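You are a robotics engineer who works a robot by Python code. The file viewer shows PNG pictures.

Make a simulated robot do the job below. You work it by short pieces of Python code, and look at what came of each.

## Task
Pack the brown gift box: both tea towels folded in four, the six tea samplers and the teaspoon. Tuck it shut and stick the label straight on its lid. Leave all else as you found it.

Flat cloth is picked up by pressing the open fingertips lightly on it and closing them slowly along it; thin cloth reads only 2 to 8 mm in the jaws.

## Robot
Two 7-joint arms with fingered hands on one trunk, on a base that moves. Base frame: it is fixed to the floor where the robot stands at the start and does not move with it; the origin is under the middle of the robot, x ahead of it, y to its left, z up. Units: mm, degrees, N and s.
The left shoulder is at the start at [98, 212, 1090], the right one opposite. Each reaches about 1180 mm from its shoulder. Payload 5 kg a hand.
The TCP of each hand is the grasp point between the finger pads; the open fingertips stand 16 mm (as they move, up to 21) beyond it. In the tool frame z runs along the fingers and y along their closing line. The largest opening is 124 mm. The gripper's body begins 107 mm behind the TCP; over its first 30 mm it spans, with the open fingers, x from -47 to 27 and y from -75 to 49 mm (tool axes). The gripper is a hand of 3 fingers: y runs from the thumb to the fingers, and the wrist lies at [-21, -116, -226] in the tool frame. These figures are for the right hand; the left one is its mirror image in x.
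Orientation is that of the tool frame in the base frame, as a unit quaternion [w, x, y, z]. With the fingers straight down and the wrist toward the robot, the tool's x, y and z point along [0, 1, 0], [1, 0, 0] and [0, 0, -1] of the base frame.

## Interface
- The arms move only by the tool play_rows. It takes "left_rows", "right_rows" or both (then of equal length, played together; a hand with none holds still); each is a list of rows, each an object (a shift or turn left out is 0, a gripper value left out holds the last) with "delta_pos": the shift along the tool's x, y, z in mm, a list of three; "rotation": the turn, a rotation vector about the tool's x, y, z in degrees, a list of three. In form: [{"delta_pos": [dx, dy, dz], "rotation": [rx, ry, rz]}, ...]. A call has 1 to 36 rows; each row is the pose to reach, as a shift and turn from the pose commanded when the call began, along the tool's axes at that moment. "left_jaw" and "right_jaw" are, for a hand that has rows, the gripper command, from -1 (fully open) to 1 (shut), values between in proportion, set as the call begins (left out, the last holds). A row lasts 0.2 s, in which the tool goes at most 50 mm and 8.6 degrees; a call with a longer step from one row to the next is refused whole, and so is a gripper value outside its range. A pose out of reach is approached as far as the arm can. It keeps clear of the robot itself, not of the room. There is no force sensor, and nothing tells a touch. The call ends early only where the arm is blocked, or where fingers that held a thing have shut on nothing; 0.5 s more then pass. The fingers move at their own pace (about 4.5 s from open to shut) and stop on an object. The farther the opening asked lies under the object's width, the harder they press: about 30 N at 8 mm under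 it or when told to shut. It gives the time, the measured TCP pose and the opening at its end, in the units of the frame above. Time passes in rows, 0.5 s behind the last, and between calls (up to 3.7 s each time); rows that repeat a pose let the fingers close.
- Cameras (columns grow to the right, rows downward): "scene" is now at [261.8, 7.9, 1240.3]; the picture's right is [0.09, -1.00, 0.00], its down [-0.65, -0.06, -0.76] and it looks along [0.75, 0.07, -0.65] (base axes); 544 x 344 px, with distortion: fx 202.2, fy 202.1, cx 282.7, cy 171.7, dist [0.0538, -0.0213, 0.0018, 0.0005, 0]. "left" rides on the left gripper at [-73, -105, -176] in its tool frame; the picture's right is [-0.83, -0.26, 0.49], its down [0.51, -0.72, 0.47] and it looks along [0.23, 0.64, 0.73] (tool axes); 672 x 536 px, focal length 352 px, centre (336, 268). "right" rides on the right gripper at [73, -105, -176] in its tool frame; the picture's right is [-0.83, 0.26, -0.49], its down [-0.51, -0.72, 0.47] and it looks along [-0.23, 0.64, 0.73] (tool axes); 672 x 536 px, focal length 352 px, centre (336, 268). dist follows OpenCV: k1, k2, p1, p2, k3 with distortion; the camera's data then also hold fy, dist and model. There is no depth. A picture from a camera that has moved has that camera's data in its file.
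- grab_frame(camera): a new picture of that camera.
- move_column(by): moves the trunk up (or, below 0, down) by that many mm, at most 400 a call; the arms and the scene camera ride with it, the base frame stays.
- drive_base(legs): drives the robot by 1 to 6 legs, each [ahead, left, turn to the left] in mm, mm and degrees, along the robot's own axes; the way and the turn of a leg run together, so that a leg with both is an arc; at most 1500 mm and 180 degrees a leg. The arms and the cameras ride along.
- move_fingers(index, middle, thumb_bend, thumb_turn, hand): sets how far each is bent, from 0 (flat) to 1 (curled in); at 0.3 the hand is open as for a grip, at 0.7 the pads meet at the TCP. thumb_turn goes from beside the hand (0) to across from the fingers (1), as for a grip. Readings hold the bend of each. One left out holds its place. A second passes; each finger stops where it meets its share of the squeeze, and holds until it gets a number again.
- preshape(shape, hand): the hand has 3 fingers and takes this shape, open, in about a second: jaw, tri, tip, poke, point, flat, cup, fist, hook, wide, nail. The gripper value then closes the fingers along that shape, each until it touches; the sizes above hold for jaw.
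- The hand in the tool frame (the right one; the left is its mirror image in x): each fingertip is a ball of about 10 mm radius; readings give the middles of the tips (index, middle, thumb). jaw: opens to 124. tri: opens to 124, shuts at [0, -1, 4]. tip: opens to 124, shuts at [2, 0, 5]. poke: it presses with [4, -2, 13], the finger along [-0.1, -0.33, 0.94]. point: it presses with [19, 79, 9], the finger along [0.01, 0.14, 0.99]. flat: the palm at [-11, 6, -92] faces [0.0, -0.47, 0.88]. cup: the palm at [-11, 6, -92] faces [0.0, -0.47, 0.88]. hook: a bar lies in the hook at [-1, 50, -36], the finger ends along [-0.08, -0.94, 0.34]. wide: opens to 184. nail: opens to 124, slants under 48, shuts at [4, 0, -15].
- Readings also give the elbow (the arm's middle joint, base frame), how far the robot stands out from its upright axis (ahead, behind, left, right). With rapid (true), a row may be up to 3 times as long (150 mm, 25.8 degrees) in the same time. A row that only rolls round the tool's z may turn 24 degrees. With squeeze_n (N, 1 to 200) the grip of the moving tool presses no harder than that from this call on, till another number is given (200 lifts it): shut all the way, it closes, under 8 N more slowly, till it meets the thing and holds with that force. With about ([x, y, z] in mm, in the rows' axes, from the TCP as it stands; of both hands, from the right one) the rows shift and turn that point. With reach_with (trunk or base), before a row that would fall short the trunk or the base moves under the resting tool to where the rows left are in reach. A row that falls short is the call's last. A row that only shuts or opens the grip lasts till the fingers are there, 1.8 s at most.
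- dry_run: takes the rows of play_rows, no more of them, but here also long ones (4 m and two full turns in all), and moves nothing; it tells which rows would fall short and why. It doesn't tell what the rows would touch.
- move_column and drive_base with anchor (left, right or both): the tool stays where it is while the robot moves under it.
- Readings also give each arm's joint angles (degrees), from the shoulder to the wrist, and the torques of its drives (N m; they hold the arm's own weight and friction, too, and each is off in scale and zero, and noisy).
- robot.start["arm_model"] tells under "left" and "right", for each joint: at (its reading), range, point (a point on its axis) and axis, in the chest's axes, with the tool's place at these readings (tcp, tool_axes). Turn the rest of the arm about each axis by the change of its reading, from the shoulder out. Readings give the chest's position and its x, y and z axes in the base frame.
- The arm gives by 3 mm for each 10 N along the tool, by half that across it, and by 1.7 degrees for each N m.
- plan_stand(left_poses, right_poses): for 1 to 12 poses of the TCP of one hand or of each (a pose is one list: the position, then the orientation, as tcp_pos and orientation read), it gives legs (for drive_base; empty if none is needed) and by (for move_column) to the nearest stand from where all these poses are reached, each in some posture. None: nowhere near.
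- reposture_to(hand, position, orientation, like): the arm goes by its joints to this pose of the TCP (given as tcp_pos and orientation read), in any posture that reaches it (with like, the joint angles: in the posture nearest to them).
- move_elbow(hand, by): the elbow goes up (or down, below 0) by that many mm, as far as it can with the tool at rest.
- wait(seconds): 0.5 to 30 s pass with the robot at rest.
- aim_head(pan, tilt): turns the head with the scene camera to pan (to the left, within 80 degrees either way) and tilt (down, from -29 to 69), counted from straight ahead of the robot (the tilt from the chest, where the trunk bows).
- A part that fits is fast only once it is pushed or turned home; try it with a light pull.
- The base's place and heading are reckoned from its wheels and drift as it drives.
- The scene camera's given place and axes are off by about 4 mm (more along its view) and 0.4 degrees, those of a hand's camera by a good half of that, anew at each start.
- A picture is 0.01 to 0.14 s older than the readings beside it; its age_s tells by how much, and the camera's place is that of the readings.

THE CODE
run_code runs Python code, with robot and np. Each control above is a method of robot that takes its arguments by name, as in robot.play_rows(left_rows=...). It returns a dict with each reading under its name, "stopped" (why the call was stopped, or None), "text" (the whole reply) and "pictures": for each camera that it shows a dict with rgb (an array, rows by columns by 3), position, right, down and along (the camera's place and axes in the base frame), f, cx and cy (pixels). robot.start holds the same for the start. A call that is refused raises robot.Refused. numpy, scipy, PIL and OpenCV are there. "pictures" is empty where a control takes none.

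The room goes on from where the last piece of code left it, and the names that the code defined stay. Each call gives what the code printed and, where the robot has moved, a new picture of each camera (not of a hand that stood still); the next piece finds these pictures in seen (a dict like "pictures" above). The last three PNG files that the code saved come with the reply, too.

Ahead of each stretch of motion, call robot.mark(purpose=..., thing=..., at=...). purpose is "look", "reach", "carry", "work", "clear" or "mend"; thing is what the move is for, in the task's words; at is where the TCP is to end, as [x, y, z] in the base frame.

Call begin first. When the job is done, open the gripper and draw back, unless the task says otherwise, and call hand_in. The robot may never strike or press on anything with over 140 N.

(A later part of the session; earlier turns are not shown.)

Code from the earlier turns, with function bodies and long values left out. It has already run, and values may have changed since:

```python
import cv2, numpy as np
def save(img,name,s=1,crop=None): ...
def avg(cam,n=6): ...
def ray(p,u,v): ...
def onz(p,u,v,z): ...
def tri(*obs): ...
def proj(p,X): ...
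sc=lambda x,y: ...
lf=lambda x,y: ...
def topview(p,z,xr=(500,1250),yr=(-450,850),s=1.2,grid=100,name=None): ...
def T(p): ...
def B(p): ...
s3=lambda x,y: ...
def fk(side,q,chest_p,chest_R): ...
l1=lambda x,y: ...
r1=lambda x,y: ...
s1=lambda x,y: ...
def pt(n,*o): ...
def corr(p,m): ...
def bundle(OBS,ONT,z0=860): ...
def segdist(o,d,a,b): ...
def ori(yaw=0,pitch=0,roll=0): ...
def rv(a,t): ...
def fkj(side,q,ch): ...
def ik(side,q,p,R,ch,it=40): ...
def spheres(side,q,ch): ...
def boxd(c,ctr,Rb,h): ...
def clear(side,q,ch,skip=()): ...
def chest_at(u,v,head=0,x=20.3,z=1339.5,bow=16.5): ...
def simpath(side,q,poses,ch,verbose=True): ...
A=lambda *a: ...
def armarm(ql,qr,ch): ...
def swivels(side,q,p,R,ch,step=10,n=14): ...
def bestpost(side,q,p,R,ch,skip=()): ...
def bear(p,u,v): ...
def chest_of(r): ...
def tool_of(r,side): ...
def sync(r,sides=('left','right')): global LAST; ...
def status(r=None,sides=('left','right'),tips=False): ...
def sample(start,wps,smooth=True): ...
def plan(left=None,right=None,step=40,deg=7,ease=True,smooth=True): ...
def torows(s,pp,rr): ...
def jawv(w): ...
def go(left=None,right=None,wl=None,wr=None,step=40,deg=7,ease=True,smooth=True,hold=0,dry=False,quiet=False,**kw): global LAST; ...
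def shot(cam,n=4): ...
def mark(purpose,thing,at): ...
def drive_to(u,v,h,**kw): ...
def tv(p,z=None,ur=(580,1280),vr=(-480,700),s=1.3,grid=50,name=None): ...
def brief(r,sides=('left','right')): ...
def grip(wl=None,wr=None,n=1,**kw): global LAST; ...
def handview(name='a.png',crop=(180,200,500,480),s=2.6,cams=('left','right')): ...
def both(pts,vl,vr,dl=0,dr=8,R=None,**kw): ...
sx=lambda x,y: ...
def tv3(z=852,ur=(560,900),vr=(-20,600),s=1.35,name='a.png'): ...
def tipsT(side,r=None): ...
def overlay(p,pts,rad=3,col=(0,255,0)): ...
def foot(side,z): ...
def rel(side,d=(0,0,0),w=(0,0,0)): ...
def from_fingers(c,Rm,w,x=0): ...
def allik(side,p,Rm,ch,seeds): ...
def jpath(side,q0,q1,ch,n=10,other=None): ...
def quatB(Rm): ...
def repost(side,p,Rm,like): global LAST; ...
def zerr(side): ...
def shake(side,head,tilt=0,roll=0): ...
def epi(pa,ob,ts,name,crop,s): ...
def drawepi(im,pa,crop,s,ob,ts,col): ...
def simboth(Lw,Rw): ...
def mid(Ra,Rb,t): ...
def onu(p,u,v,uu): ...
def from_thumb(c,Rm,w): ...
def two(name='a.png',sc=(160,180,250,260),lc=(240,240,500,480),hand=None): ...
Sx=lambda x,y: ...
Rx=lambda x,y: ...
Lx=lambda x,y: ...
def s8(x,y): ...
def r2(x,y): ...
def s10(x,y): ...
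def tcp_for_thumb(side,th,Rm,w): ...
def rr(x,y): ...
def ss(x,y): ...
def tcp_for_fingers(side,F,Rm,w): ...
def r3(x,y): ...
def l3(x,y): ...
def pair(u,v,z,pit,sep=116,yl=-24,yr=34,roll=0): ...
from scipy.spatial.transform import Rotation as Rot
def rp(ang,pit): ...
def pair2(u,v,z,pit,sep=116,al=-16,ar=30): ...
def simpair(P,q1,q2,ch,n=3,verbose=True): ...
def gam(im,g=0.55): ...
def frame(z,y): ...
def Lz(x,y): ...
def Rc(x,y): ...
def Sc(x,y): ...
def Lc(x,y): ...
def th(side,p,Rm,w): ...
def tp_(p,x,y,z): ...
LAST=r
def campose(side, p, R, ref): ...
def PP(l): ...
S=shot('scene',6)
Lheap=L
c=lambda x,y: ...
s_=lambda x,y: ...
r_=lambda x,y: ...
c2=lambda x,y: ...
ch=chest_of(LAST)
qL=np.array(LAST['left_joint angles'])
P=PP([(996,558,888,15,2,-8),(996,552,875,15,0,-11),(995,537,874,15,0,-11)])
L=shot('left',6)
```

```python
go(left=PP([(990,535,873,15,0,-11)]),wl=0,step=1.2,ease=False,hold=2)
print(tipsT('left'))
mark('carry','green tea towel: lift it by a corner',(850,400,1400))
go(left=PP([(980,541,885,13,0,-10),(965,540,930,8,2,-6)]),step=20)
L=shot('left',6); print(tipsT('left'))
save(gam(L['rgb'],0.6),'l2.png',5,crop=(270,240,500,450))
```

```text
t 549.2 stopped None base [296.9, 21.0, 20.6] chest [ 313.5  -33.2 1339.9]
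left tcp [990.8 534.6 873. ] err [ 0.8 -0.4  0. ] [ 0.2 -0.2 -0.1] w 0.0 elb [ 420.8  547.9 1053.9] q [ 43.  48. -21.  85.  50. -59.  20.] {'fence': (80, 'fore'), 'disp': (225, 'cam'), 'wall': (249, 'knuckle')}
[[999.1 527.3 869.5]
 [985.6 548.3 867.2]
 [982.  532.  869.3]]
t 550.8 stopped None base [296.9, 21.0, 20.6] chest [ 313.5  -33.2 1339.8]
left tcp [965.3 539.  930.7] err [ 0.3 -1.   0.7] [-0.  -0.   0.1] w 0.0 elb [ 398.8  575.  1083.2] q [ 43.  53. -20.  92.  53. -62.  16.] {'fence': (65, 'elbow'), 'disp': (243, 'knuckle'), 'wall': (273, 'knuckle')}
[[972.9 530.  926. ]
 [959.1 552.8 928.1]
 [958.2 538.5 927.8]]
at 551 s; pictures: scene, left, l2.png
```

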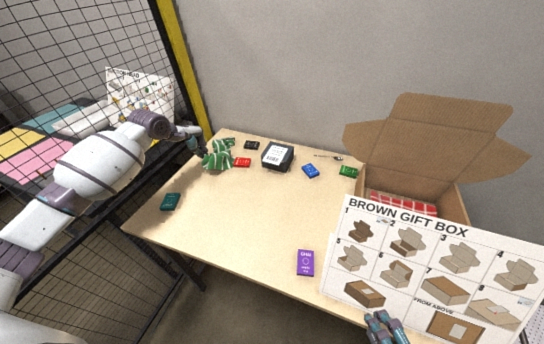

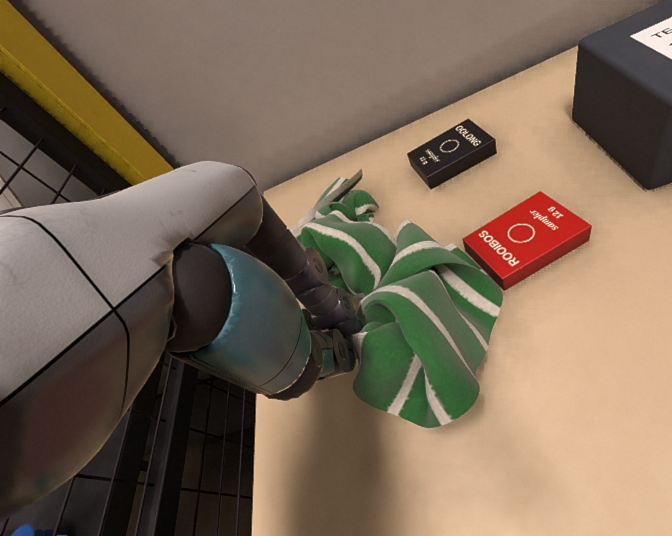

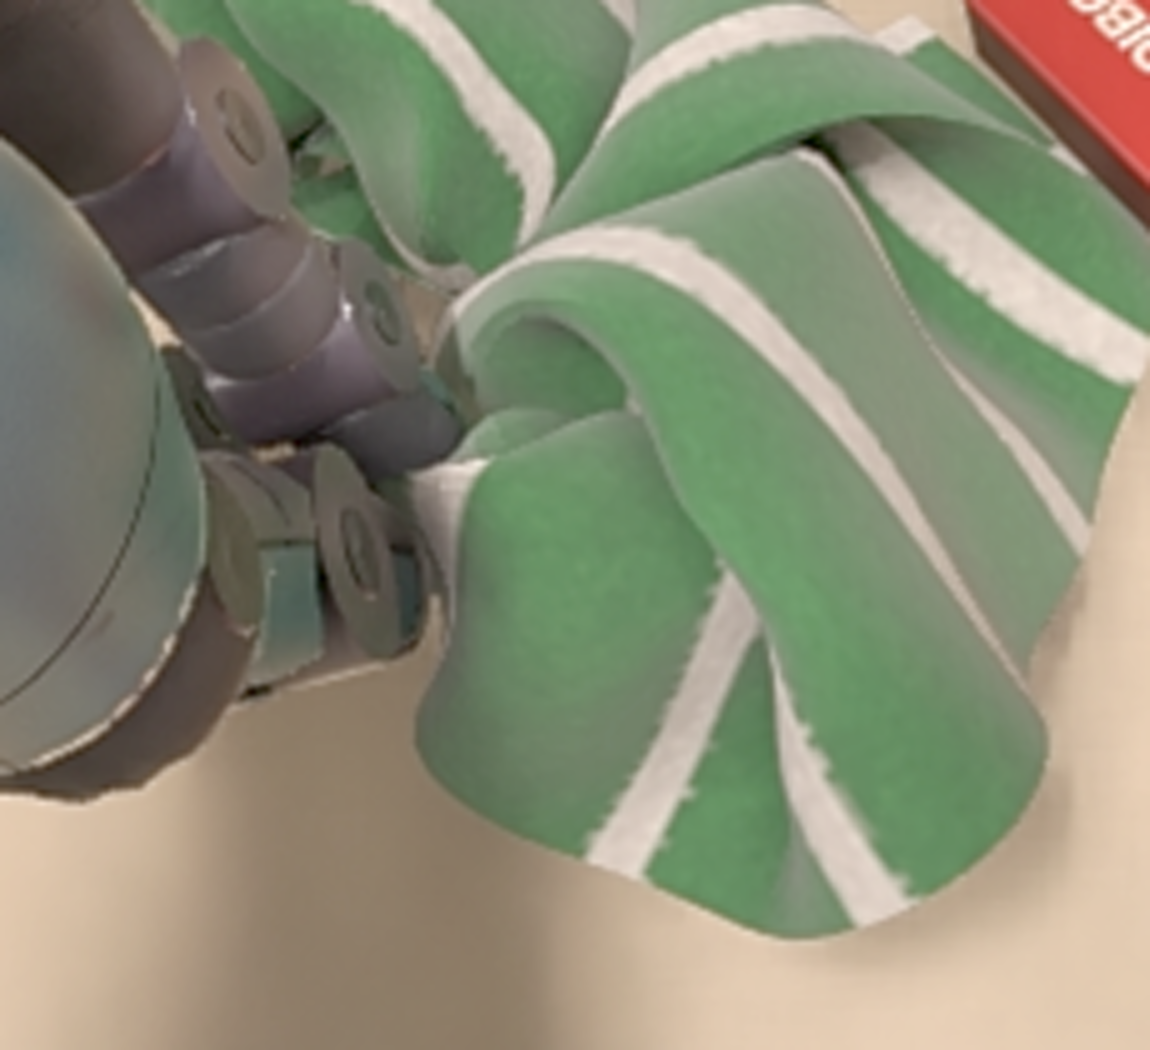

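```python
ch=chest_of(LAST); qL=np.array(LAST['left_joint angles'])
P=PP([(985,540,1050,4,14,-2),(1010,530,1200,0,32,0),(1010,500,1340,-6,48,0),(960,420,1440,-16,60,0),(900,340,1450,-26,62,0)])
q=simpath('left',qL,P,ch)
```

```text
left [ 985.  540. 1050.] err 0 q [ 45.  56. -16. 100.  52. -59.  15.] elb [ 394.  592. 1110.] {'fence': (48, 'elbow'), 'table': (244, 'fore'), 'wall': (270, 'knuckle')}
left [1010.  530. 1200.] err 0 q [ 48.  57. -10. 105.  52. -51.  13.] elb [ 401.  599. 1127.] {'fence': (41, 'elbow'), 'table': (259, 'elbow'), 'wall': (272, 'knuckle')}
left [1010.  500. 1340.] err 0 q [ 52.  57.  -6. 108.  58. -44.   9.] elb [ 418.  601. 1140.] {'fence': (39, 'elbow'), 'table': (260, 'elbow'), 'wall': (294, 'knuckle')}
left [ 960.  420. 1440.] err 0 q [ 53.  56.  -1. 116.  66. -39.   8.] elb [ 420.  602. 1142.] {'fence': (38, 'elbow'), 'table': (261, 'elbow'), 'wall': (355, 'knuckle')}
left [ 900.  340. 1450.] err 0 q [ 49.  57.   2. 124.  75. -38.   7.] elb [ 402.  604. 1136.] {'fence': (36, 'elbow'), 'table': (266, 'elbow'), 'wall': (413, 'knuckle')}
at 551 s; pictures: none, as the robot has not moved
```

```python
go(left=P[:3]+PP([(985,480,1430,-10,58,0)]),step=35)
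L=shot('left',4); S=shot('scene',4); Rr=shot('right',4)
save(S['rgb'],'s.png',4,crop=(100,0,340,240)); save(Rr['rgb'],'r.png',2)
```

```text
t 555.0 stopped None base [296.9, 21.0, 20.6] chest [ 313.5  -33.3 1340.4]
left tcp [ 985.5  479.6 1429.9] err [ 0.5 -0.4 -0.1] [-0.  -0.  -0.1] w 0.0 elb [ 419.2  605.6 1152.1] q [ 54.  58.  -3. 110.  64. -39.   8.] {'fence': (34, 'elbow'), 'wall': (330, 'knuckle'), 'sign': (528, 'upper')}
at 557 s; pictures: scene, left, s.png, r.png
```

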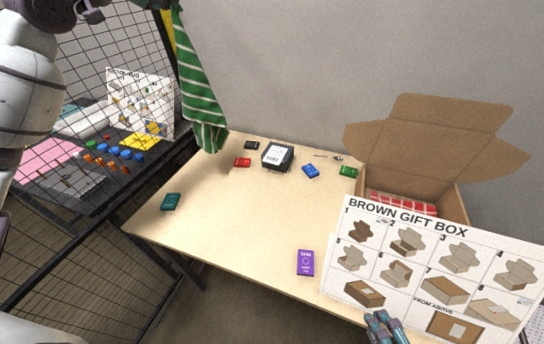

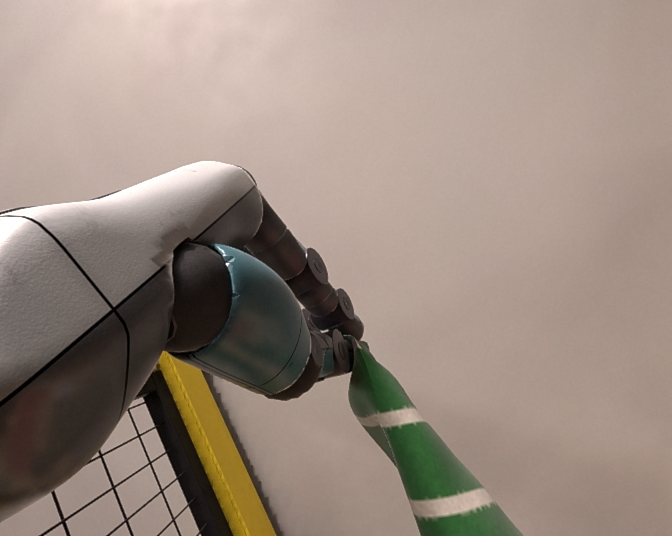

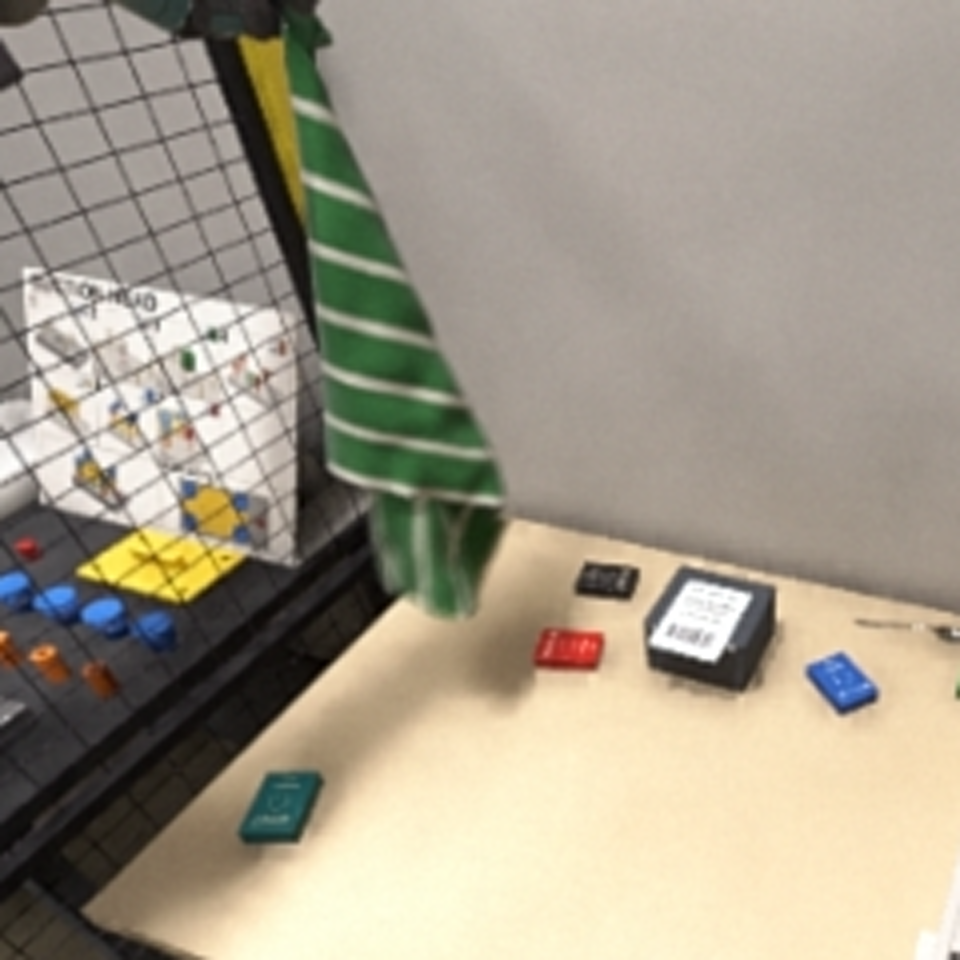

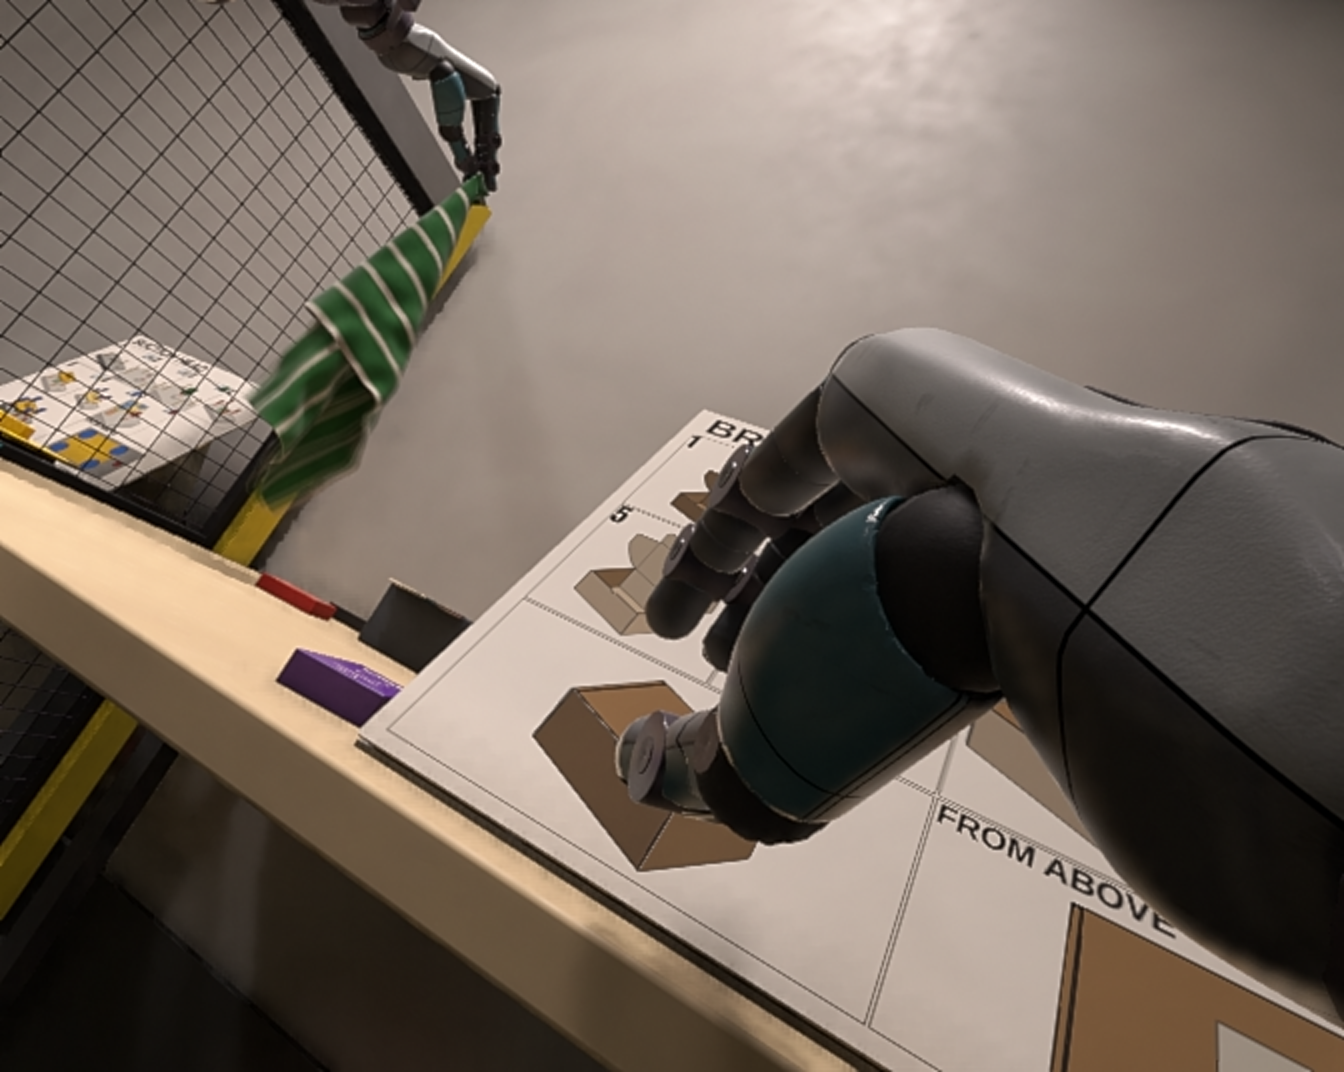

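```python
S=shot('scene',4); Rr=shot('right',4); L=shot('left',2)
save(S['rgb'],'s.png',7,crop=(150,0,260,170)); save(gam(Rr['rgb'],0.7),'r.png',6,crop=(100,70,270,270)); save(gam(L['rgb'],0.7),'l.png',5,crop=(280,280,540,536))
```

```text
at 561 s; pictures: s.png, r.png, l.png
```

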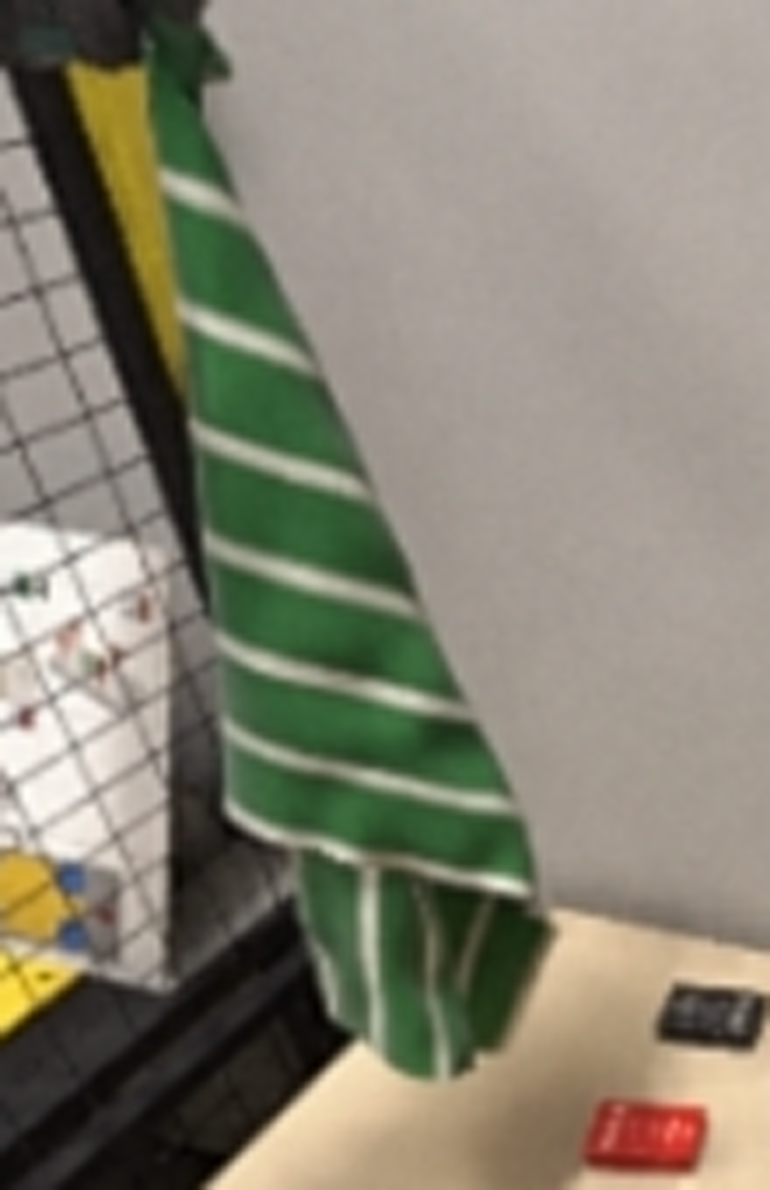

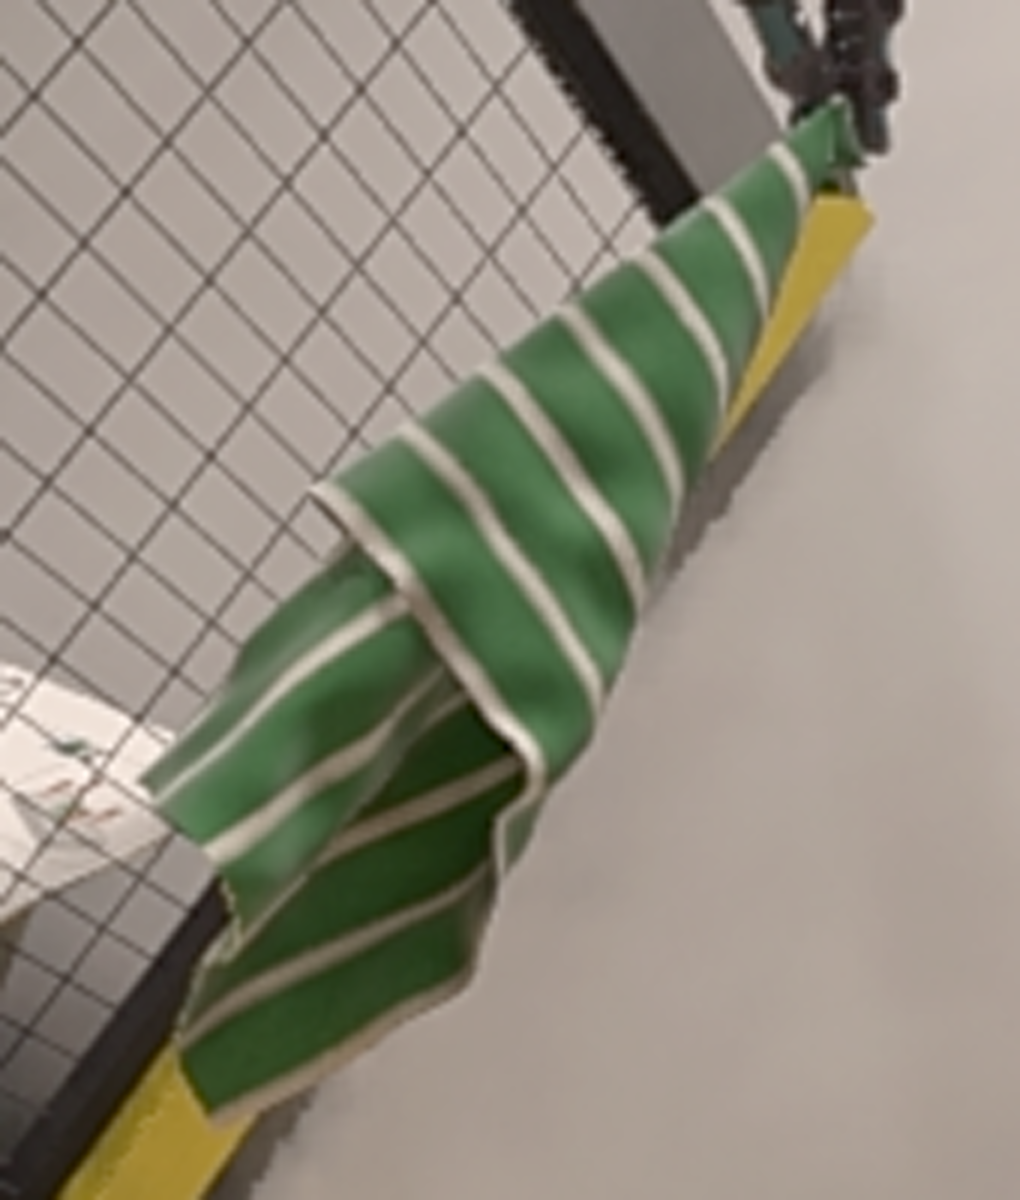

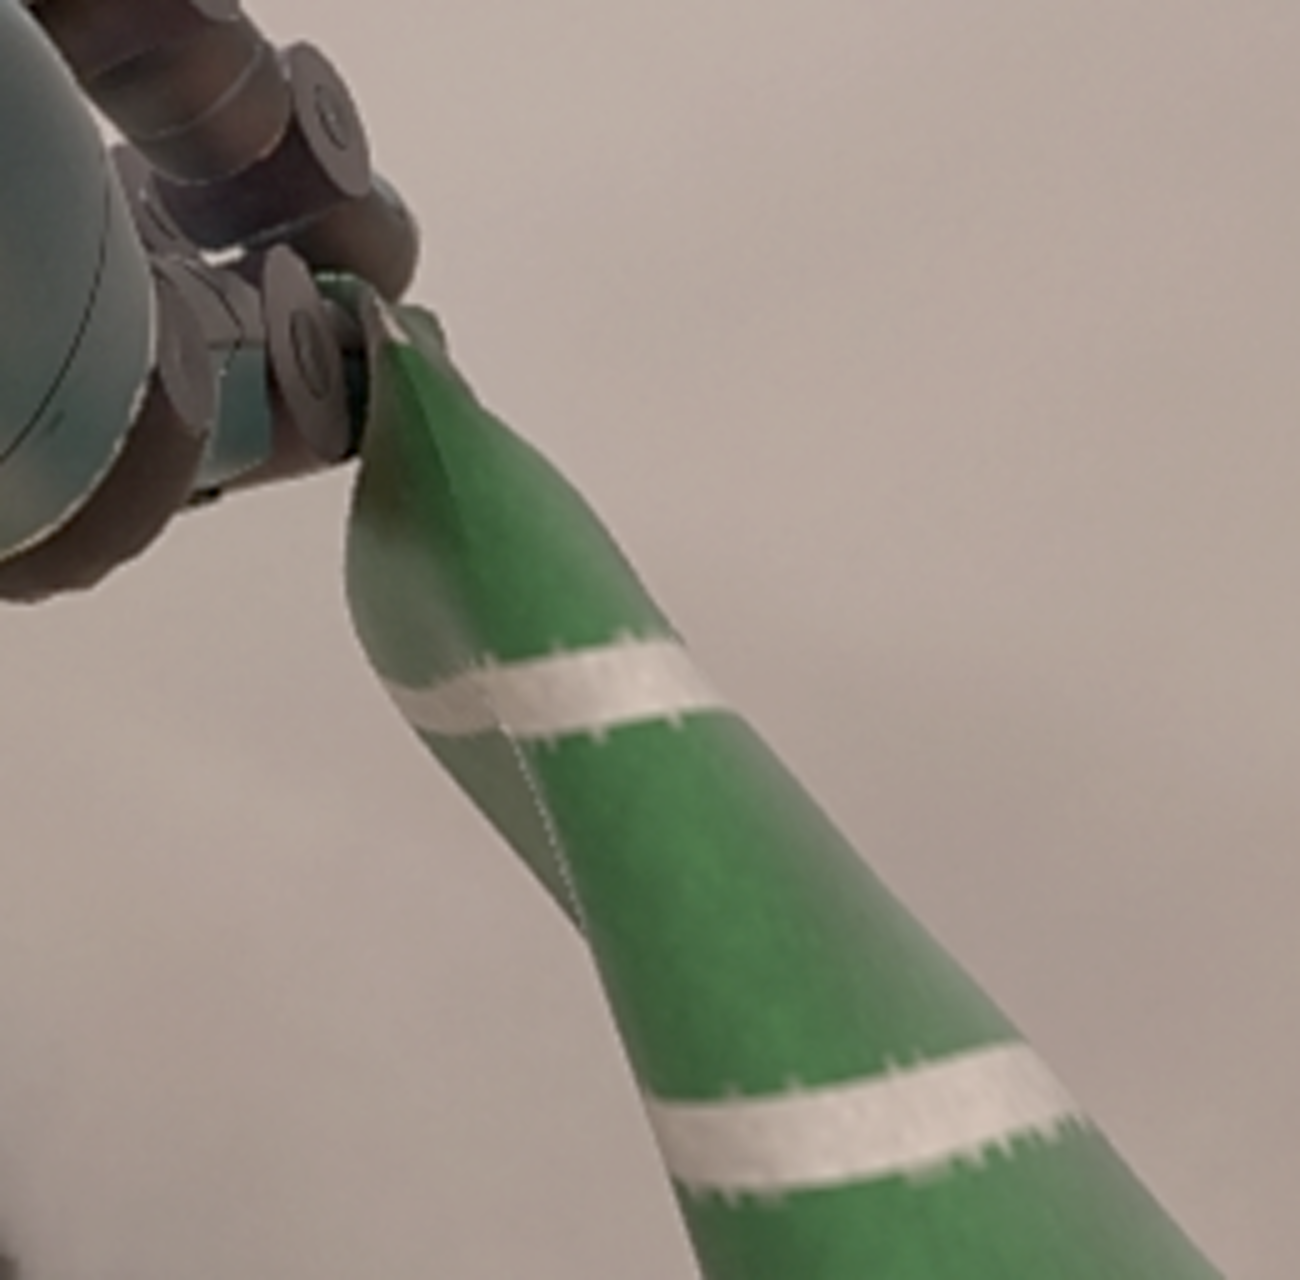

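```python
s_=lambda x,y:(150+x/7,y/7); r_=lambda x,y:(100+x/6,70+y/6)
pt('A',(S,*s_(228,808)),(Rr,*r_(310,487)))
pt('h1',(S,*s_(226,726)),(Rr,*r_(403,428)))
pt('h2',(S,*s_(217,638)),(Rr,*r_(484,368)))
pt('h3',(S,*s_(207,540)),(Rr,*r_(565,308)))
pt('h5',(S,*s_(183,308)),(Rr,*r_(708,198)))
pt('edge kink',(S,*s_(350,858)),(Rr,*r_(405,582)))
pt('edge right',(S,*s_(528,890)),(Rr,*r_(535,765)))
pt('long corner',(S,*s_(335,1015)),(Rr,*r_(143,782)))
pt('inner left top',(S,*s_(298,850)),(Rr,*r_(350,545)))
pt('stripe in',(S,*s_(380,1050)),(Rr,*r_(160,802)))
pt('diag',(S,*s_(478,1060)),(Rr,*r_(215,1118)))
print(tipsT('left'))
```

```text
A [ 914.   510.3 1148.5] [2.0, 2.0]
h1 [ 921.3  499.8 1188.1] [1.4, 1.4]
h2 [ 927.6  492.4 1226.9] [1.0, 1.0]
h3 [ 933.7  484.5 1266.8] [0.6, 0.6]
h5 [ 951.2  475.6 1346.3] [1.7, 1.7]
edge kink [ 923.   454.5 1129.4] [0.0, 0.0]
edge right [ 968.6  395.4 1096. ] [2.4, 2.4]
long corner [ 924.8  503.  1020.5] [1.3, 1.3]
inner left top [ 915.5  477.9 1132.6] [1.0, 1.0]
stripe in [ 912.2  470.5 1013.8] [3.0, 3.0]
diag [1014.3  487.1  927. ] [5.0, 5.0]
[[ 991.9  468.9 1432. ]
 [ 986.6  494.4 1425.8]
 [ 984.3  480.  1421.6]]
at 561 s; pictures: none, as the robot has not moved
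```

```python
chF=chest_at(41,-77,9.1)
qL=np.array(LAST['left_joint angles']); qR=np.array(LAST['right_joint angles'])
print(np.round(fkj('left',qL,chF)[0]),np.round(fkj('right',qR,chF)[0]))
for yaw in (40,55,70):
  for pit in (25,40,55):
    for pos in [(760,330,1430),(700,330,1430)]:
        q=simpath('left',qL,PP([(730,400,1430,yaw/2,(58+pit)/2,0),pos+(yaw,pit,0)]),chF,verbose=False)
        t,Rq,pts,_=fkj('left',q,chF); print(yaw,pit,pos,round(np.linalg.norm(t-pos)),np.round(q),np.round(pts[3]))
```

```text
[ 733.  439. 1428.] [ 336. -207.  924.]
40 25 (760, 330, 1430) 0 [ 104.   44.  -55.  107.   31. -109.   62.] [ 358.  503. 1342.]
40 25 (700, 330, 1430) 0 [ 118.   53.  -71.  115.   44. -107.   74.] [ 291.  544. 1409.]
40 40 (760, 330, 1430) 0 [  83.   32.  -31.  115.   -2. -107.   43.] [ 397.  436. 1197.]
40 40 (700, 330, 1430) 0 [  82.   35.  -30.  123.    0. -113.   43.] [ 377.  458. 1196.]
40 55 (760, 330, 1430) 0 [ 73.  29. -28. 120. -19. -95.  39.] [ 380.  414. 1127.]
40 55 (700, 330, 1430) 0 [  72.   33.  -26.  128.  -17. -100.   38.] [ 360.  436. 1125.]
55 25 (760, 330, 1430) 0 [ 125.   44.  -83.  102.   42. -113.   84.] [ 345.  494. 1455.]
55 25 (700, 330, 1430) 0 [ 141.   48. -101.  111.   54. -109.   94.] [ 281.  511. 1525.]
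55 40 (760, 330, 1430) 0 [  77.    9.  -17.  109.  -39. -107.   23.] [ 460.  269. 1128.]
55 40 (700, 330, 1430) 0 [  72.   -5.   -5.  118.  -52. -100.    6.] [ 461.  160. 1094.]
55 55 (760, 330, 1430) 0 [  77.   25.  -34.  113.  -34. -105.   39.] [ 414.  381. 1144.]
55 55 (700, 330, 1430) 0 [  76.   28.  -33.  122.  -33. -110.   37.] [ 397.  403. 1140.]
70 25 (760, 330, 1430) 0 [ 145.   35. -113.   95.   61. -111.  103.] [ 334.  436. 1576.]
70 25 (700, 330, 1430) 0 [ 149.   39. -114.  105.   64. -114.  107.] [ 296.  460. 1587.]
70 40 (760, 330, 1430) 0 [  80.    9.  -23.  101.  -50. -114.   29.] [ 473.  265. 1155.]
70 40 (700, 330, 1430) 0 [  76.    5.  -18.  110.  -57. -113.   20.] [ 466.  240. 1124.]
70 55 (760, 330, 1430) 0 [  81.   21.  -38.  104.  -47. -113.   39.] [ 442.  351. 1166.]
70 55 (700, 330, 1430) 0 [  76.   19.  -32.  114.  -54. -113.   30.] [ 431.  336. 1126.]
at 561 s; pictures: none, as the robot has not moved
```

```python
def Rz(a): return Rot.from_euler('z',a,degrees=True).as_matrix()
res=[]
for yaw in (40,50,60):
  for (u,v) in [(780,200),(780,300),(780,400),(860,200),(860,300),(860,400)]:
    pl=np.array([u,v,1430.]); 
    ql=simpath('left',qL,PP([((733+u)/2,(439+v)/2,1430,yaw/2,58,0),(u,v,1430,yaw,58,0)]),chF,verbose=False)
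    el=np.linalg.norm(fkj('left',ql,chF)[0]-pl)
    pr=pl+Rz(yaw+10)@np.array([-69,12,-268.])
    for tilt in (-30,-10):
        h=yaw-70+32
        qr=simpath('right',qR,[(np.array([430,-20,1000.]),shake('right',30,0,-45)),(pr-np.array([80,20,30]),shake('right',h,tilt)),(pr,shake('right',h,tilt))],chF,verbose=False)
        er=np.linalg.norm(fkj('right',qr,chF)[0]-pr)
        print(yaw,u,v,tilt,'eL',round(el),np.round(ql).astype(int),'eR',round(er),np.round(qr).astype(int),armarm(ql,qr,chF),list(clear('right',qr,chF).items())[0])
```

```text
40 780 200 -30 eL 0 [ 76  17 -37 117 -33 -99  39] eR 81 [ 45  -3 -53  82 -97 -98 170] (46, 'fore', 'cam') ('table', (80, 'fore'))
40 780 200 -10 eL 0 [ 76  17 -37 117 -33 -99  39] eR 0 [  54   -7  -61   89  -75 -109  161] (-49, 'fore', 'cam') ('table', (155, 'elbow'))
40 780 300 -30 eL 0 [ 73  25 -29 118 -26 -92  38] eR 30 [  47  -22  -50   72 -101  -95  169] (-23, 'fore', 'cam') ('table', (166, 'fore'))
40 780 300 -10 eL 0 [ 73  25 -29 118 -26 -92  38] eR 0 [  57  -18  -61   72  -76 -108  166] (-24, 'elbow', 'fore') ('table', (172, 'fore'))
40 780 400 -30 eL 0 [ 69  31 -20 116 -18 -83  37] eR 49 [  60  -22  -66   62  -85 -105  170] (-14, 'fore', 'cam') ('table', (166, 'fore'))
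40 780 400 -10 eL 0 [ 69  31 -20 116 -18 -83  37] eR 27 [  69  -22  -73   62  -58 -114  171] (-8, 'fore', 'fore') ('table', (195, 'fore'))
40 860 200 -30 eL 0 [ 78  13 -36 104 -34 -90  42] eR 79 [ 49  -5 -50  76 -92 -95 171] (55, 'fore', 'cam') ('table', (66, 'fore'))
40 860 200 -10 eL 0 [ 78  13 -36 104 -34 -90  42] eR 0 [  60   -7  -59   79  -69 -104  167] (-6, 'fore', 'cam') ('table', (138, 'fore'))
40 860 300 -30 eL 0 [ 75  19 -29 105 -28 -84  40] eR 37 [ 53 -22 -45  66 -98 -89 171] (1, 'fore', 'cam') ('table', (143, 'fore'))
40 860 300 -10 eL 0 [ 75  19 -29 105 -28 -84  40] eR 0 [ 59 -22 -50  61 -79 -98 171] (-2, 'elbow', 'fore') ('table', (156, 'fore'))
40 860 400 -30 eL 0 [ 73  25 -22 103 -22 -76  38] eR 65 [ 62 -22 -58  59 -84 -96 168] (-3, 'fore', 'cam') ('table', (160, 'fore'))
40 860 400 -10 eL 0 [ 73  25 -22 103 -22 -76  38] eR 37 [  70  -22  -66   56  -59 -105  171] (3, 'fore', 'fore') ('table', (187, 'fore'))
50 780 200 -30 eL 0 [  79   14  -41  111  -41 -106   39] eR 142 [  25  -14  -27   90 -115  -64  171] (89, 'elbow', 'cam') ('sign', (47, 'knuckle'))
50 780 200 -10 eL 0 [  79   14  -41  111  -41 -106   39] eR 0 [  55    0  -63   96  -67 -103  162] (-50, 'fore', 'cam') ('table', (140, 'elbow'))
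50 780 300 -30 eL 0 [ 75  22 -33 113 -36 -99  39] eR 152 [  61    2  -78   76  -69 -111  171] (92, 'elbow', 'cam') ('table', (59, 'fore'))
50 780 300 -10 eL 0 [ 75  22 -33 113 -36 -99  39] eR 0 [  57  -12  -63   81  -70 -101  165] (-47, 'fore', 'cam') ('table', (164, 'fore'))
50 780 400 -30 eL 0 [ 72  28 -25 112 -29 -90  39] eR 43 [ 53 -22 -57  70 -90 -90 168] (-40, 'fore', 'cam') ('table', (177, 'fore'))
50 780 400 -10 eL 0 [ 72  28 -25 112 -29 -90  39] eR 8 [  62  -21  -66   66  -66 -102  170] (-21, 'fore', 'cam') ('table', (186, 'fore'))
50 860 200 -30 eL 0 [ 80  10 -39  98 -43 -97  43] eR 169 [ 52  10 -63  83 -71 -97 171] (110, 'fore', 'cam') ('sign', (16, 'knuckle'))
50 860 200 -10 eL 0 [ 80  10 -39  98 -43 -97  43] eR 0 [ 60   0 -61  87 -62 -97 167] (-27, 'fore', 'cam') ('sign', (126, 'fore'))
50 860 300 -30 eL 0 [ 78  17 -32 100 -38 -90  42] eR 206 [  57    2  -70   71  -69 -101  170] (131, 'elbow', 'cam') ('table', (23, 'fore'))
50 860 300 -10 eL 0 [ 78  17 -32 100 -38 -90  42] eR 0 [ 62 -12 -60  72 -66 -96 171] (-5, 'fore', 'cam') ('table', (147, 'fore'))
50 860 400 -30 eL 0 [ 75  22 -25  99 -33 -83  41] eR 52 [ 56 -22 -51  65 -87 -83 169] (-19, 'fore', 'cam') ('table', (159, 'fore'))
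50 860 400 -10 eL 0 [ 75  22 -25  99 -33 -83  41] eR 19 [ 64 -22 -57  60 -68 -92 170] (-5, 'fore', 'fore') ('table', (174, 'fore'))
60 780 200 -30 eL 0 [  82   12  -44  105  -50 -111   39] eR 280 [   3  -18  -13  103 -117  -27  171] (187, 'elbow', 'cam') ('sign', (3, 'knuckle'))
60 780 200 -10 eL 0 [  82   12  -44  105  -50 -111   39] eR 0 [ 56   7 -65 102 -60 -95 164] (-29, 'fore', 'cam') ('table', (130, 'elbow'))
60 780 300 -30 eL 0 [  78   19  -36  108  -45 -105   39] eR 146 [ 44   0 -56  85 -84 -85 171] (81, 'elbow', 'cam') ('table', (82, 'fore'))
60 780 300 -10 eL 0 [  78   19  -36  108  -45 -105   39] eR 0 [ 57  -5 -65  89 -64 -94 166] (-53, 'fore', 'cam') ('table', (146, 'elbow'))
60 780 400 -30 eL 0 [ 75  25 -29 107 -39 -97  40] eR 209 [ 56  -3 -73  71 -70 -97 171] (112, 'elbow', 'cam') ('table', (48, 'fore'))
60 780 400 -10 eL 0 [ 75  25 -29 107 -39 -97  40] eR 0 [ 59 -17 -64  72 -67 -92 171] (-39, 'fore', 'cam') ('table', (173, 'fore'))
60 860 200 -30 eL 0 [  83    7  -41   91  -50 -103   45] eR 137 [ 38   2 -41  90 -84 -70 170] (90, 'fore', 'cam') ('sign', (18, 'knuckle'))
60 860 200 -10 eL 0 [  83    7  -41   91  -50 -103   45] eR 0 [ 60   7 -62  93 -55 -90 169] (-31, 'fore', 'cam') ('sign', (105, 'fore'))
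60 860 300 -30 eL 0 [ 80  14 -35  94 -46 -97  44] eR 175 [  31  -17  -27   80 -103  -55  169] (91, 'elbow', 'cam') ('table', (62, 'fore'))
60 860 300 -10 eL 0 [ 80  14 -35  94 -46 -97  44] eR 0 [ 61  -6 -60  80 -61 -87 170] (-24, 'fore', 'cam') ('table', (139, 'fore'))
60 860 400 -30 eL 0 [ 78  20 -28  94 -42 -89  43] eR 45 [ 50 -22 -43  72 -89 -68 169] (-37, 'fore', 'cam') ('table', (158, 'fore'))
60 860 400 -10 eL 0 [ 78  20 -28  94 -42 -89  43] eR 5 [ 58 -22 -49  64 -75 -78 171] (-3, 'fore', 'cam') ('table', (159, 'fore'))
at 561 s; pictures: none, as the robot has not moved
```

```python
print(np.round(shake('right',0,0,-45),2)); print(np.round(shake('right',0,0,45),2))
sg=-1 if shake('right',0,0,-45)[2,1]>0 else 1
for yaw in (45,58):
  for (u,v) in [(780,200),(780,300),(860,200),(860,300),(860,400)]:
    pl=np.array([u,v,1430.]); 
    ql=simpath('left',qL,PP([((733+u)/2,(439+v)/2,1430,yaw/2,58,0),(u,v,1430,yaw,58,0)]),chF,verbose=False)
    pr=pl+Rz(yaw+10)@np.array([-69,12,-268.])
    for tilt,roll in ((0,35),(0,50),(-15,45)):
        h=yaw-70+28
        Rg=shake('right',h,tilt,sg*roll)
        qr=simpath('right',qR,[(np.array([450,-20,1000.]),ori(25,80)),(pr-Rg[:,2]*80,Rg),(pr,Rg)],chF,verbose=False)
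        er=np.linalg.norm(fkj('right',qr,chF)[0]-pr)
        print(yaw,u,v,tilt,roll,np.round(ql).astype(int),'eR',round(er),np.round(qr).astype(int),armarm(ql,qr,chF),list(clear('right',qr,chF).items())[0])
```

```text
[[ 0.   0.   1. ]
 [ 0.7 -0.7  0. ]
 [ 0.7  0.7  0. ]]
[[ 0.   0.   1. ]
 [-0.7 -0.7  0. ]
 [ 0.7 -0.7  0. ]]
45 780 200 0 35 [  78   16  -39  114  -37 -102   39] eR 0 [  55    0  -65   94  -79 -101  127] (-33, 'fore', 'cam') ('table', (140, 'elbow'))
45 780 200 0 50 [  78   16  -39  114  -37 -102   39] eR 0 [ 56   4 -68  95 -81 -97 116] (-15, 'fore', 'cam') ('table', (130, 'fore'))
45 780 200 -15 45 [  78   16  -39  114  -37 -102   39] eR 0 [  58    4  -71   86  -91 -101  132] (6, 'elbow', 'cam') ('table', (97, 'fore'))
45 780 300 0 35 [ 74  23 -31 116 -31 -95  39] eR 0 [  57  -12  -64   78  -82 -101  130] (-20, 'elbow', 'fore') ('table', (152, 'fore'))
45 780 300 0 50 [ 74  23 -31 116 -31 -95  39] eR 0 [ 58  -8 -68  81 -84 -96 119] (0, 'elbow', 'fore') ('table', (139, 'fore'))
45 780 300 -15 45 [ 74  23 -31 116 -31 -95  39] eR 0 [  60   -9  -71   71  -92 -101  135] (31, 'elbow', 'cam') ('table', (107, 'fore'))
45 860 200 0 35 [ 79  11 -37 101 -39 -94  42] eR 0 [ 60   0 -62  84 -74 -97 133] (13, 'elbow', 'fore') ('sign', (121, 'fore'))
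45 860 200 0 50 [ 79  11 -37 101 -39 -94  42] eR 0 [ 61   4 -66  86 -76 -93 123] (34, 'elbow', 'fore') ('sign', (100, 'fore'))
45 860 200 -15 45 [ 79  11 -37 101 -39 -94  42] eR 0 [ 62   2 -69  76 -86 -98 140] (61, 'elbow', 'cam') ('sign', (78, 'fore'))
45 860 300 0 35 [ 76  18 -30 103 -33 -87  41] eR 0 [ 62 -13 -62  68 -77 -97 137] (23, 'elbow', 'fore') ('table', (135, 'fore'))
45 860 300 0 50 [ 76  18 -30 103 -33 -87  41] eR 0 [ 63  -8 -66  71 -79 -93 126] (35, 'elbow', 'fore') ('table', (122, 'fore'))
45 860 300 -15 45 [ 76  18 -30 103 -33 -87  41] eR 0 [ 65 -11 -68  59 -88 -98 144] (82, 'elbow', 'fore') ('table', (92, 'fore'))
45 860 400 0 35 [ 74  24 -23 101 -28 -79  40] eR 8 [  84  -22  -93   47  -37 -111  154] (12, 'fore', 'fore') ('table', (182, 'fore'))
45 860 400 0 50 [ 74  24 -23 101 -28 -79  40] eR 0 [ 69 -22 -69  49 -76 -95 133] (33, 'elbow', 'fore') ('table', (146, 'fore'))
45 860 400 -15 45 [ 74  24 -23 101 -28 -79  40] eR 47 [  83  -22 -105   36  -44 -112  154] (83, 'fore', 'fore') ('table', (98, 'fore'))
58 780 200 0 35 [  81   12  -43  106  -48 -110   39] eR 0 [ 56   9 -67 101 -70 -93 132] (-42, 'fore', 'cam') ('table', (128, 'elbow'))
58 780 200 0 50 [  81   12  -43  106  -48 -110   39] eR 0 [ 59  13 -71 102 -73 -89 123] (-14, 'fore', 'cam') ('sign', (124, 'fore'))
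58 780 200 -15 45 [  81   12  -43  106  -48 -110   39] eR 0 [ 60  11 -73  93 -85 -93 141] (5, 'elbow', 'cam') ('table', (95, 'fore'))
58 780 300 0 35 [  77   19  -36  109  -43 -103   39] eR 0 [ 58  -3 -67  88 -74 -92 133] (-36, 'fore', 'cam') ('table', (142, 'elbow'))
58 780 300 0 50 [  77   19  -36  109  -43 -103   39] eR 0 [ 60   1 -71  89 -76 -88 124] (-17, 'fore', 'cam') ('table', (130, 'fore'))
58 780 300 -15 45 [  77   19  -36  109  -43 -103   39] eR 0 [ 61  -1 -73  79 -87 -93 142] (5, 'elbow', 'cam') ('table', (99, 'fore'))
58 860 200 0 35 [  82    8  -40   93  -49 -102   44] eR 0 [ 61   8 -65  92 -66 -88 138] (-3, 'fore', 'cam') ('sign', (94, 'fore'))
58 860 200 0 50 [  82    8  -40   93  -49 -102   44] eR 0 [ 63  12 -69  93 -69 -84 130] (18, 'fore', 'cam') ('sign', (81, 'fore'))
58 860 200 -15 45 [  82    8  -40   93  -49 -102   44] eR 0 [ 64   9 -72  82 -81 -89 148] (46, 'elbow', 'cam') ('sign', (54, 'fore'))
58 860 300 0 35 [ 80  14 -34  95 -45 -95  43] eR 0 [ 63  -4 -65  78 -70 -87 139] (18, 'fore', 'cam') ('table', (127, 'fore'))
58 860 300 0 50 [ 80  14 -34  95 -45 -95  43] eR 0 [ 64   0 -69  80 -73 -83 131] (31, 'fore', 'cam') ('sign', (111, 'fore'))
58 860 300 -15 45 [ 80  14 -34  95 -45 -95  43] eR 0 [ 65  -3 -71  68 -84 -89 150] (60, 'elbow', 'cam') ('table', (88, 'fore'))
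58 860 400 0 35 [ 78  20 -28  95 -40 -88  43] eR 0 [ 66 -17 -64  60 -73 -86 145] (26, 'elbow', 'fore') ('table', (145, 'fore'))
58 860 400 0 50 [ 78  20 -28  95 -40 -88  43] eR 0 [ 67 -13 -68  62 -75 -83 135] (47, 'elbow', 'fore') ('table', (131, 'fore'))
58 860 400 -15 45 [ 78  20 -28  95 -40 -88  43] eR 0 [ 69 -17 -70  47 -85 -89 156] (68, 'elbow', 'fore') ('table', (102, 'fore'))
at 561 s; pictures: none, as the robot has not moved
```

```python
def simseq(Lw,Rw,ql,qr,ch):
    for a,b in zip(Lw,Rw):
        ql=simpath('left',ql,[a],ch,verbose=False); qr=simpath('right',qr,[b],ch,verbose=False)
        el=np.linalg.norm(fkj('left',ql,ch)[0]-a[0]); er=np.linalg.norm(fkj('right',qr,ch)[0]-b[0])
        print(np.round(a[0]),'e',round(el),np.round(ql).astype(int),list(clear('left',ql,ch,('table',)).items())[0],'|',np.round(b[0]),'e',round(er),np.round(qr).astype(int),list(clear('right',qr,ch,('table',)).items())[0],armarm(ql,qr,ch))
    return ql,qr
ql=simpath('left',qL,PP([(800,360,1430,20,58,0),(860,280,1430,50,58,0)]),chF,verbose=False)
Rg=shake('right',8,-12,-45); pr=np.array([860,280,1430.])+Rz(60)@np.array([-69,12,-268.])
qr=simpath('right',qR,[(np.array([450,-20,1000.]),ori(25,80)),(pr-Rg[:,2]*80,Rg),(pr,Rg)],chF,verbose=False)
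vc=232
def pr_(u,z,p,sep=255,yl=-20,yr=26): return pair(u,vc,z,p,sep,yl,yr)
seq=[((np.array([800,330,1380.]),ori(15,45)),(np.array([770,160,1220.]),ori(22,70))),pr_(700,1320,35),pr_(590,1240,15),pr_(720,1170,-5),pr_(860,1100,-15),pr_(905,1040,-12),pr_(840,1000,0),pr_(730,930,12),pr_(645,876,15)]
ql,qr=simseq([s[0] for s in seq],[s[1] for s in seq],ql,qr,chF)
print('Y2 R->L')
Lw=PP([(720,300,930,-45,5,0),(812,105,900,-80,0,0),(812,105,866,-80,0,0),(812,230,990,-78,0,0),(812,358,880,-70,-10,0)])
Rw=PP([(630,100,930,50,5,0),(645,105,900,82,0,0),(645,105,866,82,0,0),(645,230,990,82,10,0),(645,358,880,82,20,0)])
simseq(Lw,Rw,ql,qr,chF)
print('Y2 L->R')
Lw=PP([(720,370,930,-45,5,0),(812,360,900,-80,0,0),(812,360,866,-80,0,0),(812,230,990,-80,10,0),(812,105,880,-80,25,0)])
Rw=PP([(630,200,930,50,5,0),(645,360,900,82,0,0),(645,360,866,82,0,0),(645,230,990,82,-10,0),(645,105,880,82,-20,0)])
simseq(Lw,Rw,ql,qr,chF)
```

```text
[ 800.  330. 1380.] e 0 [ 66  30 -13 116  12 -79  26] ('fence', (222, 'elbow')) | [ 770.  160. 1220.] e 0 [ 72  24 -71 114 -40 -65  81] ('sign', (134, 'elbow')) (136, 'fore', 'cam')
[ 700.  360. 1320.] e 0 [ 55  44   2 114  67 -73  -2] ('fence', (135, 'elbow')) | [ 700.  104. 1320.] e 0 [ 90  27 -57 125  23 -88  59] ('sign', (157, 'elbow')) (211, 'cam', 'cam')
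[ 590.  360. 1240.] e 0 [ 46  53   5 123  72 -87   5] ('fence', (96, 'elbow')) | [ 590.  104. 1240.] e 0 [  88   21  -58  130   37 -107   65] ('sign', (144, 'elbow')) (177, 'cam', 'cam')
[ 720.  360. 1170.] e 0 [ 69  44 -23  99  63 -97   0] ('fence', (137, 'elbow')) | [ 720.  104. 1170.] e 0 [ 87  20 -58 104  50 -99  49] ('sign', (141, 'elbow')) (130, 'cam', 'cam')
[ 860.  360. 1100.] e 0 [ 82  30 -35  65  54 -93 -12] ('fence', (222, 'elbow')) | [ 860.  104. 1100.] e 0 [ 90  13 -59  72  53 -91  31] ('sign', (101, 'fore')) (103, 'cam', 'cam')
[ 905.  360. 1040.] e 0 [ 81  26 -35  56  53 -84 -17] ('disp', (176, 'knuckle')) | [ 905.  104. 1040.] e 0 [ 88  12 -61  65  50 -81  27] ('sign', (53, 'fore')) (111, 'cam', 'cam')
[ 840.  360. 1000.] e 0 [ 64  36 -28  79  56 -75 -12] ('fence', (190, 'elbow')) | [ 840.  104. 1000.] e 0 [ 79  20 -63  88  39 -76  41] ('sign', (46, 'fore')) (143, 'cam', 'cam')
[730. 360. 930.] e 0 [ 40  45 -18  99  58 -57 -10] ('fence', (148, 'elbow')) | [730. 104. 930.] e 0 [ 66  27 -67 108  17 -72  56] ('sign', (95, 'palm')) (171, 'cam', 'cam')
[645. 360. 876.] e 0 [ 23  50 -12 108  59 -46 -10] ('fence', (134, 'elbow')) | [645. 104. 876.] e 0 [ 58  28 -72 115   3 -73  62] ('sign', (112, 'palm')) (177, 'cam', 'cam')
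Y2 R->L
[720. 300. 930.] e 0 [ 50  44 -28  94  74 -68 -32] ('fence', (149, 'elbow')) | [630. 100. 930.] e 0 [ 70  33 -73 116  36 -65  39] ('sign', (124, 'palm')) (138, 'knuckle', 'knuckle')
[812. 105. 900.] e 0 [ 68  21 -43  69  77 -81 -60] ('sign', (127, 'knuckle')) | [645. 105. 900.] e 0 [ 78  31 -80 102  69 -53  -6] ('sign', (73, 'wrist')) (74, 'cam', 'palm')
[812. 105. 866.] e 0 [ 67  20 -44  67  77 -79 -62] ('sign', (137, 'knuckle')) | [645. 105. 866.] e 0 [ 76  31 -81 100  68 -51  -7] ('sign', (59, 'fore')) (74, 'cam', 'palm')
[812. 230. 990.] e 0 [ 73  29 -39  69  83 -89 -62] ('disp', (215, 'knuckle')) | [645. 230. 990.] e 0 [ 81  22 -76  99  68 -51   0] ('sign', (93, 'fore')) (64, 'fore', 'knuckle')
[812. 358. 880.] e 0 [ 71  32 -42  57  76 -84 -69] ('disp', (164, 'knuckle')) | [645. 358. 880.] e 0 [ 73   9 -78  81  63 -33  -8] ('sign', (56, 'fore')) (64, 'fore', 'knuckle')
Y2 L->R
[720. 370. 930.] e 0 [ 50  47 -26  88  80 -69 -40] ('fence', (133, 'elbow')) | [630. 200. 930.] e 0 [ 71  20 -74 107  33 -68  40] ('sign', (120, 'fore')) (112, 'knuckle', 'knuckle')
[812. 360. 900.] e 0 [ 73  31 -38  50  84 -90 -83] ('disp', (180, 'knuckle')) | [645. 360. 900.] e 0 [ 80   1 -79  74  64 -55  -3] ('sign', (101, 'fore')) (41, 'fore', 'palm')
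[812. 360. 866.] e 0 [ 72  29 -38  47  84 -88 -86] ('disp', (175, 'knuckle')) | [645. 360. 866.] e 0 [ 78   1 -80  72  63 -53  -5] ('sign', (93, 'fore')) (46, 'fore', 'palm')
[812. 230. 990.] e 0 [ 70  29 -34  66  90 -89 -68] ('disp', (219, 'knuckle')) | [645. 230. 990.] e 0 [ 87  13 -77  90  70 -71   1] ('sign', (101, 'fore')) (52, 'fore', 'knuckle')
[812. 105. 880.] e 0 [ 60  20 -31  62  94 -78 -77] ('sign', (160, 'knuckle')) | [645. 105. 880.] e 0 [ 83  22 -83  94  68 -72  -2] ('sign', (62, 'fore')) (68, 'cam', 'knuckle')
at 561 s; pictures: none, as the robot has not moved
```

```python
mark('carry','green tea towel to the free table front',(860,280,1430))
r=robot.drive_base(legs=[[-275,0,0]]); LAST=r; sync(r); status(r)
ch=chest_of(LAST); qL=np.array(LAST['left_joint angles']); qR=np.array(LAST['right_joint angles'])
Lw=PP([(790,370,1432,18,58,0),(860,285,1432,50,58,0)])
Rw=[(np.array([470,-40,1000.]),ori(28,78)),(np.array([655,150,1075.]),shake('right',12,-8,-52))]
simseq(Lw,Rw,qL,qR,ch)
```

```text
t 564.0 stopped None base [33.2, -71.4, 20.5] chest [  39.   -76.2 1340.5]
left tcp [ 710.2  438.  1429.5] err [0. 0. 0.] [0. 0. 0.] w 0.0 elb [ 143.   562.9 1152.2] q [ 54.  58.  -3. 110.  64. -39.   8.] {'fence': (77, 'elbow'), 'sign': (592, 'thumb'), 'wall': (605, 'knuckle')}
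right tcp [ 315.6 -209.4  926. ] err [0. 0. 0.] [0. 0. 0.] w 26.9 elb [ 212.7 -720.1 1179.9] q [  39.   74. -113.  134. -109.  -79.  125.] {'sign': (354, 'knuckle'), 'bfront': (577, 'knuckle'), 'bright': (592, 'knuckle')}
[ 790.  370. 1432.] e 0 [ 67  35 -15 114   5 -66  33] ('fence', (188, 'elbow')) | [ 470.  -40. 1000.] e 0 [ 49  51 -98 131 -92 -78 109] ('sign', (243, 'thumb')) (381, 'upper', 'cam')
[ 860.  285. 1432.] e 0 [ 79  14 -32  96 -40 -89  43] ('sign', (290, 'fore')) | [ 655.  150. 1075.] e 0 [ 53  10 -78  93 -89 -98 131] ('sign', (144, 'fore')) (34, 'elbow', 'cam')
at 564 s; pictures: scene, right, left
```

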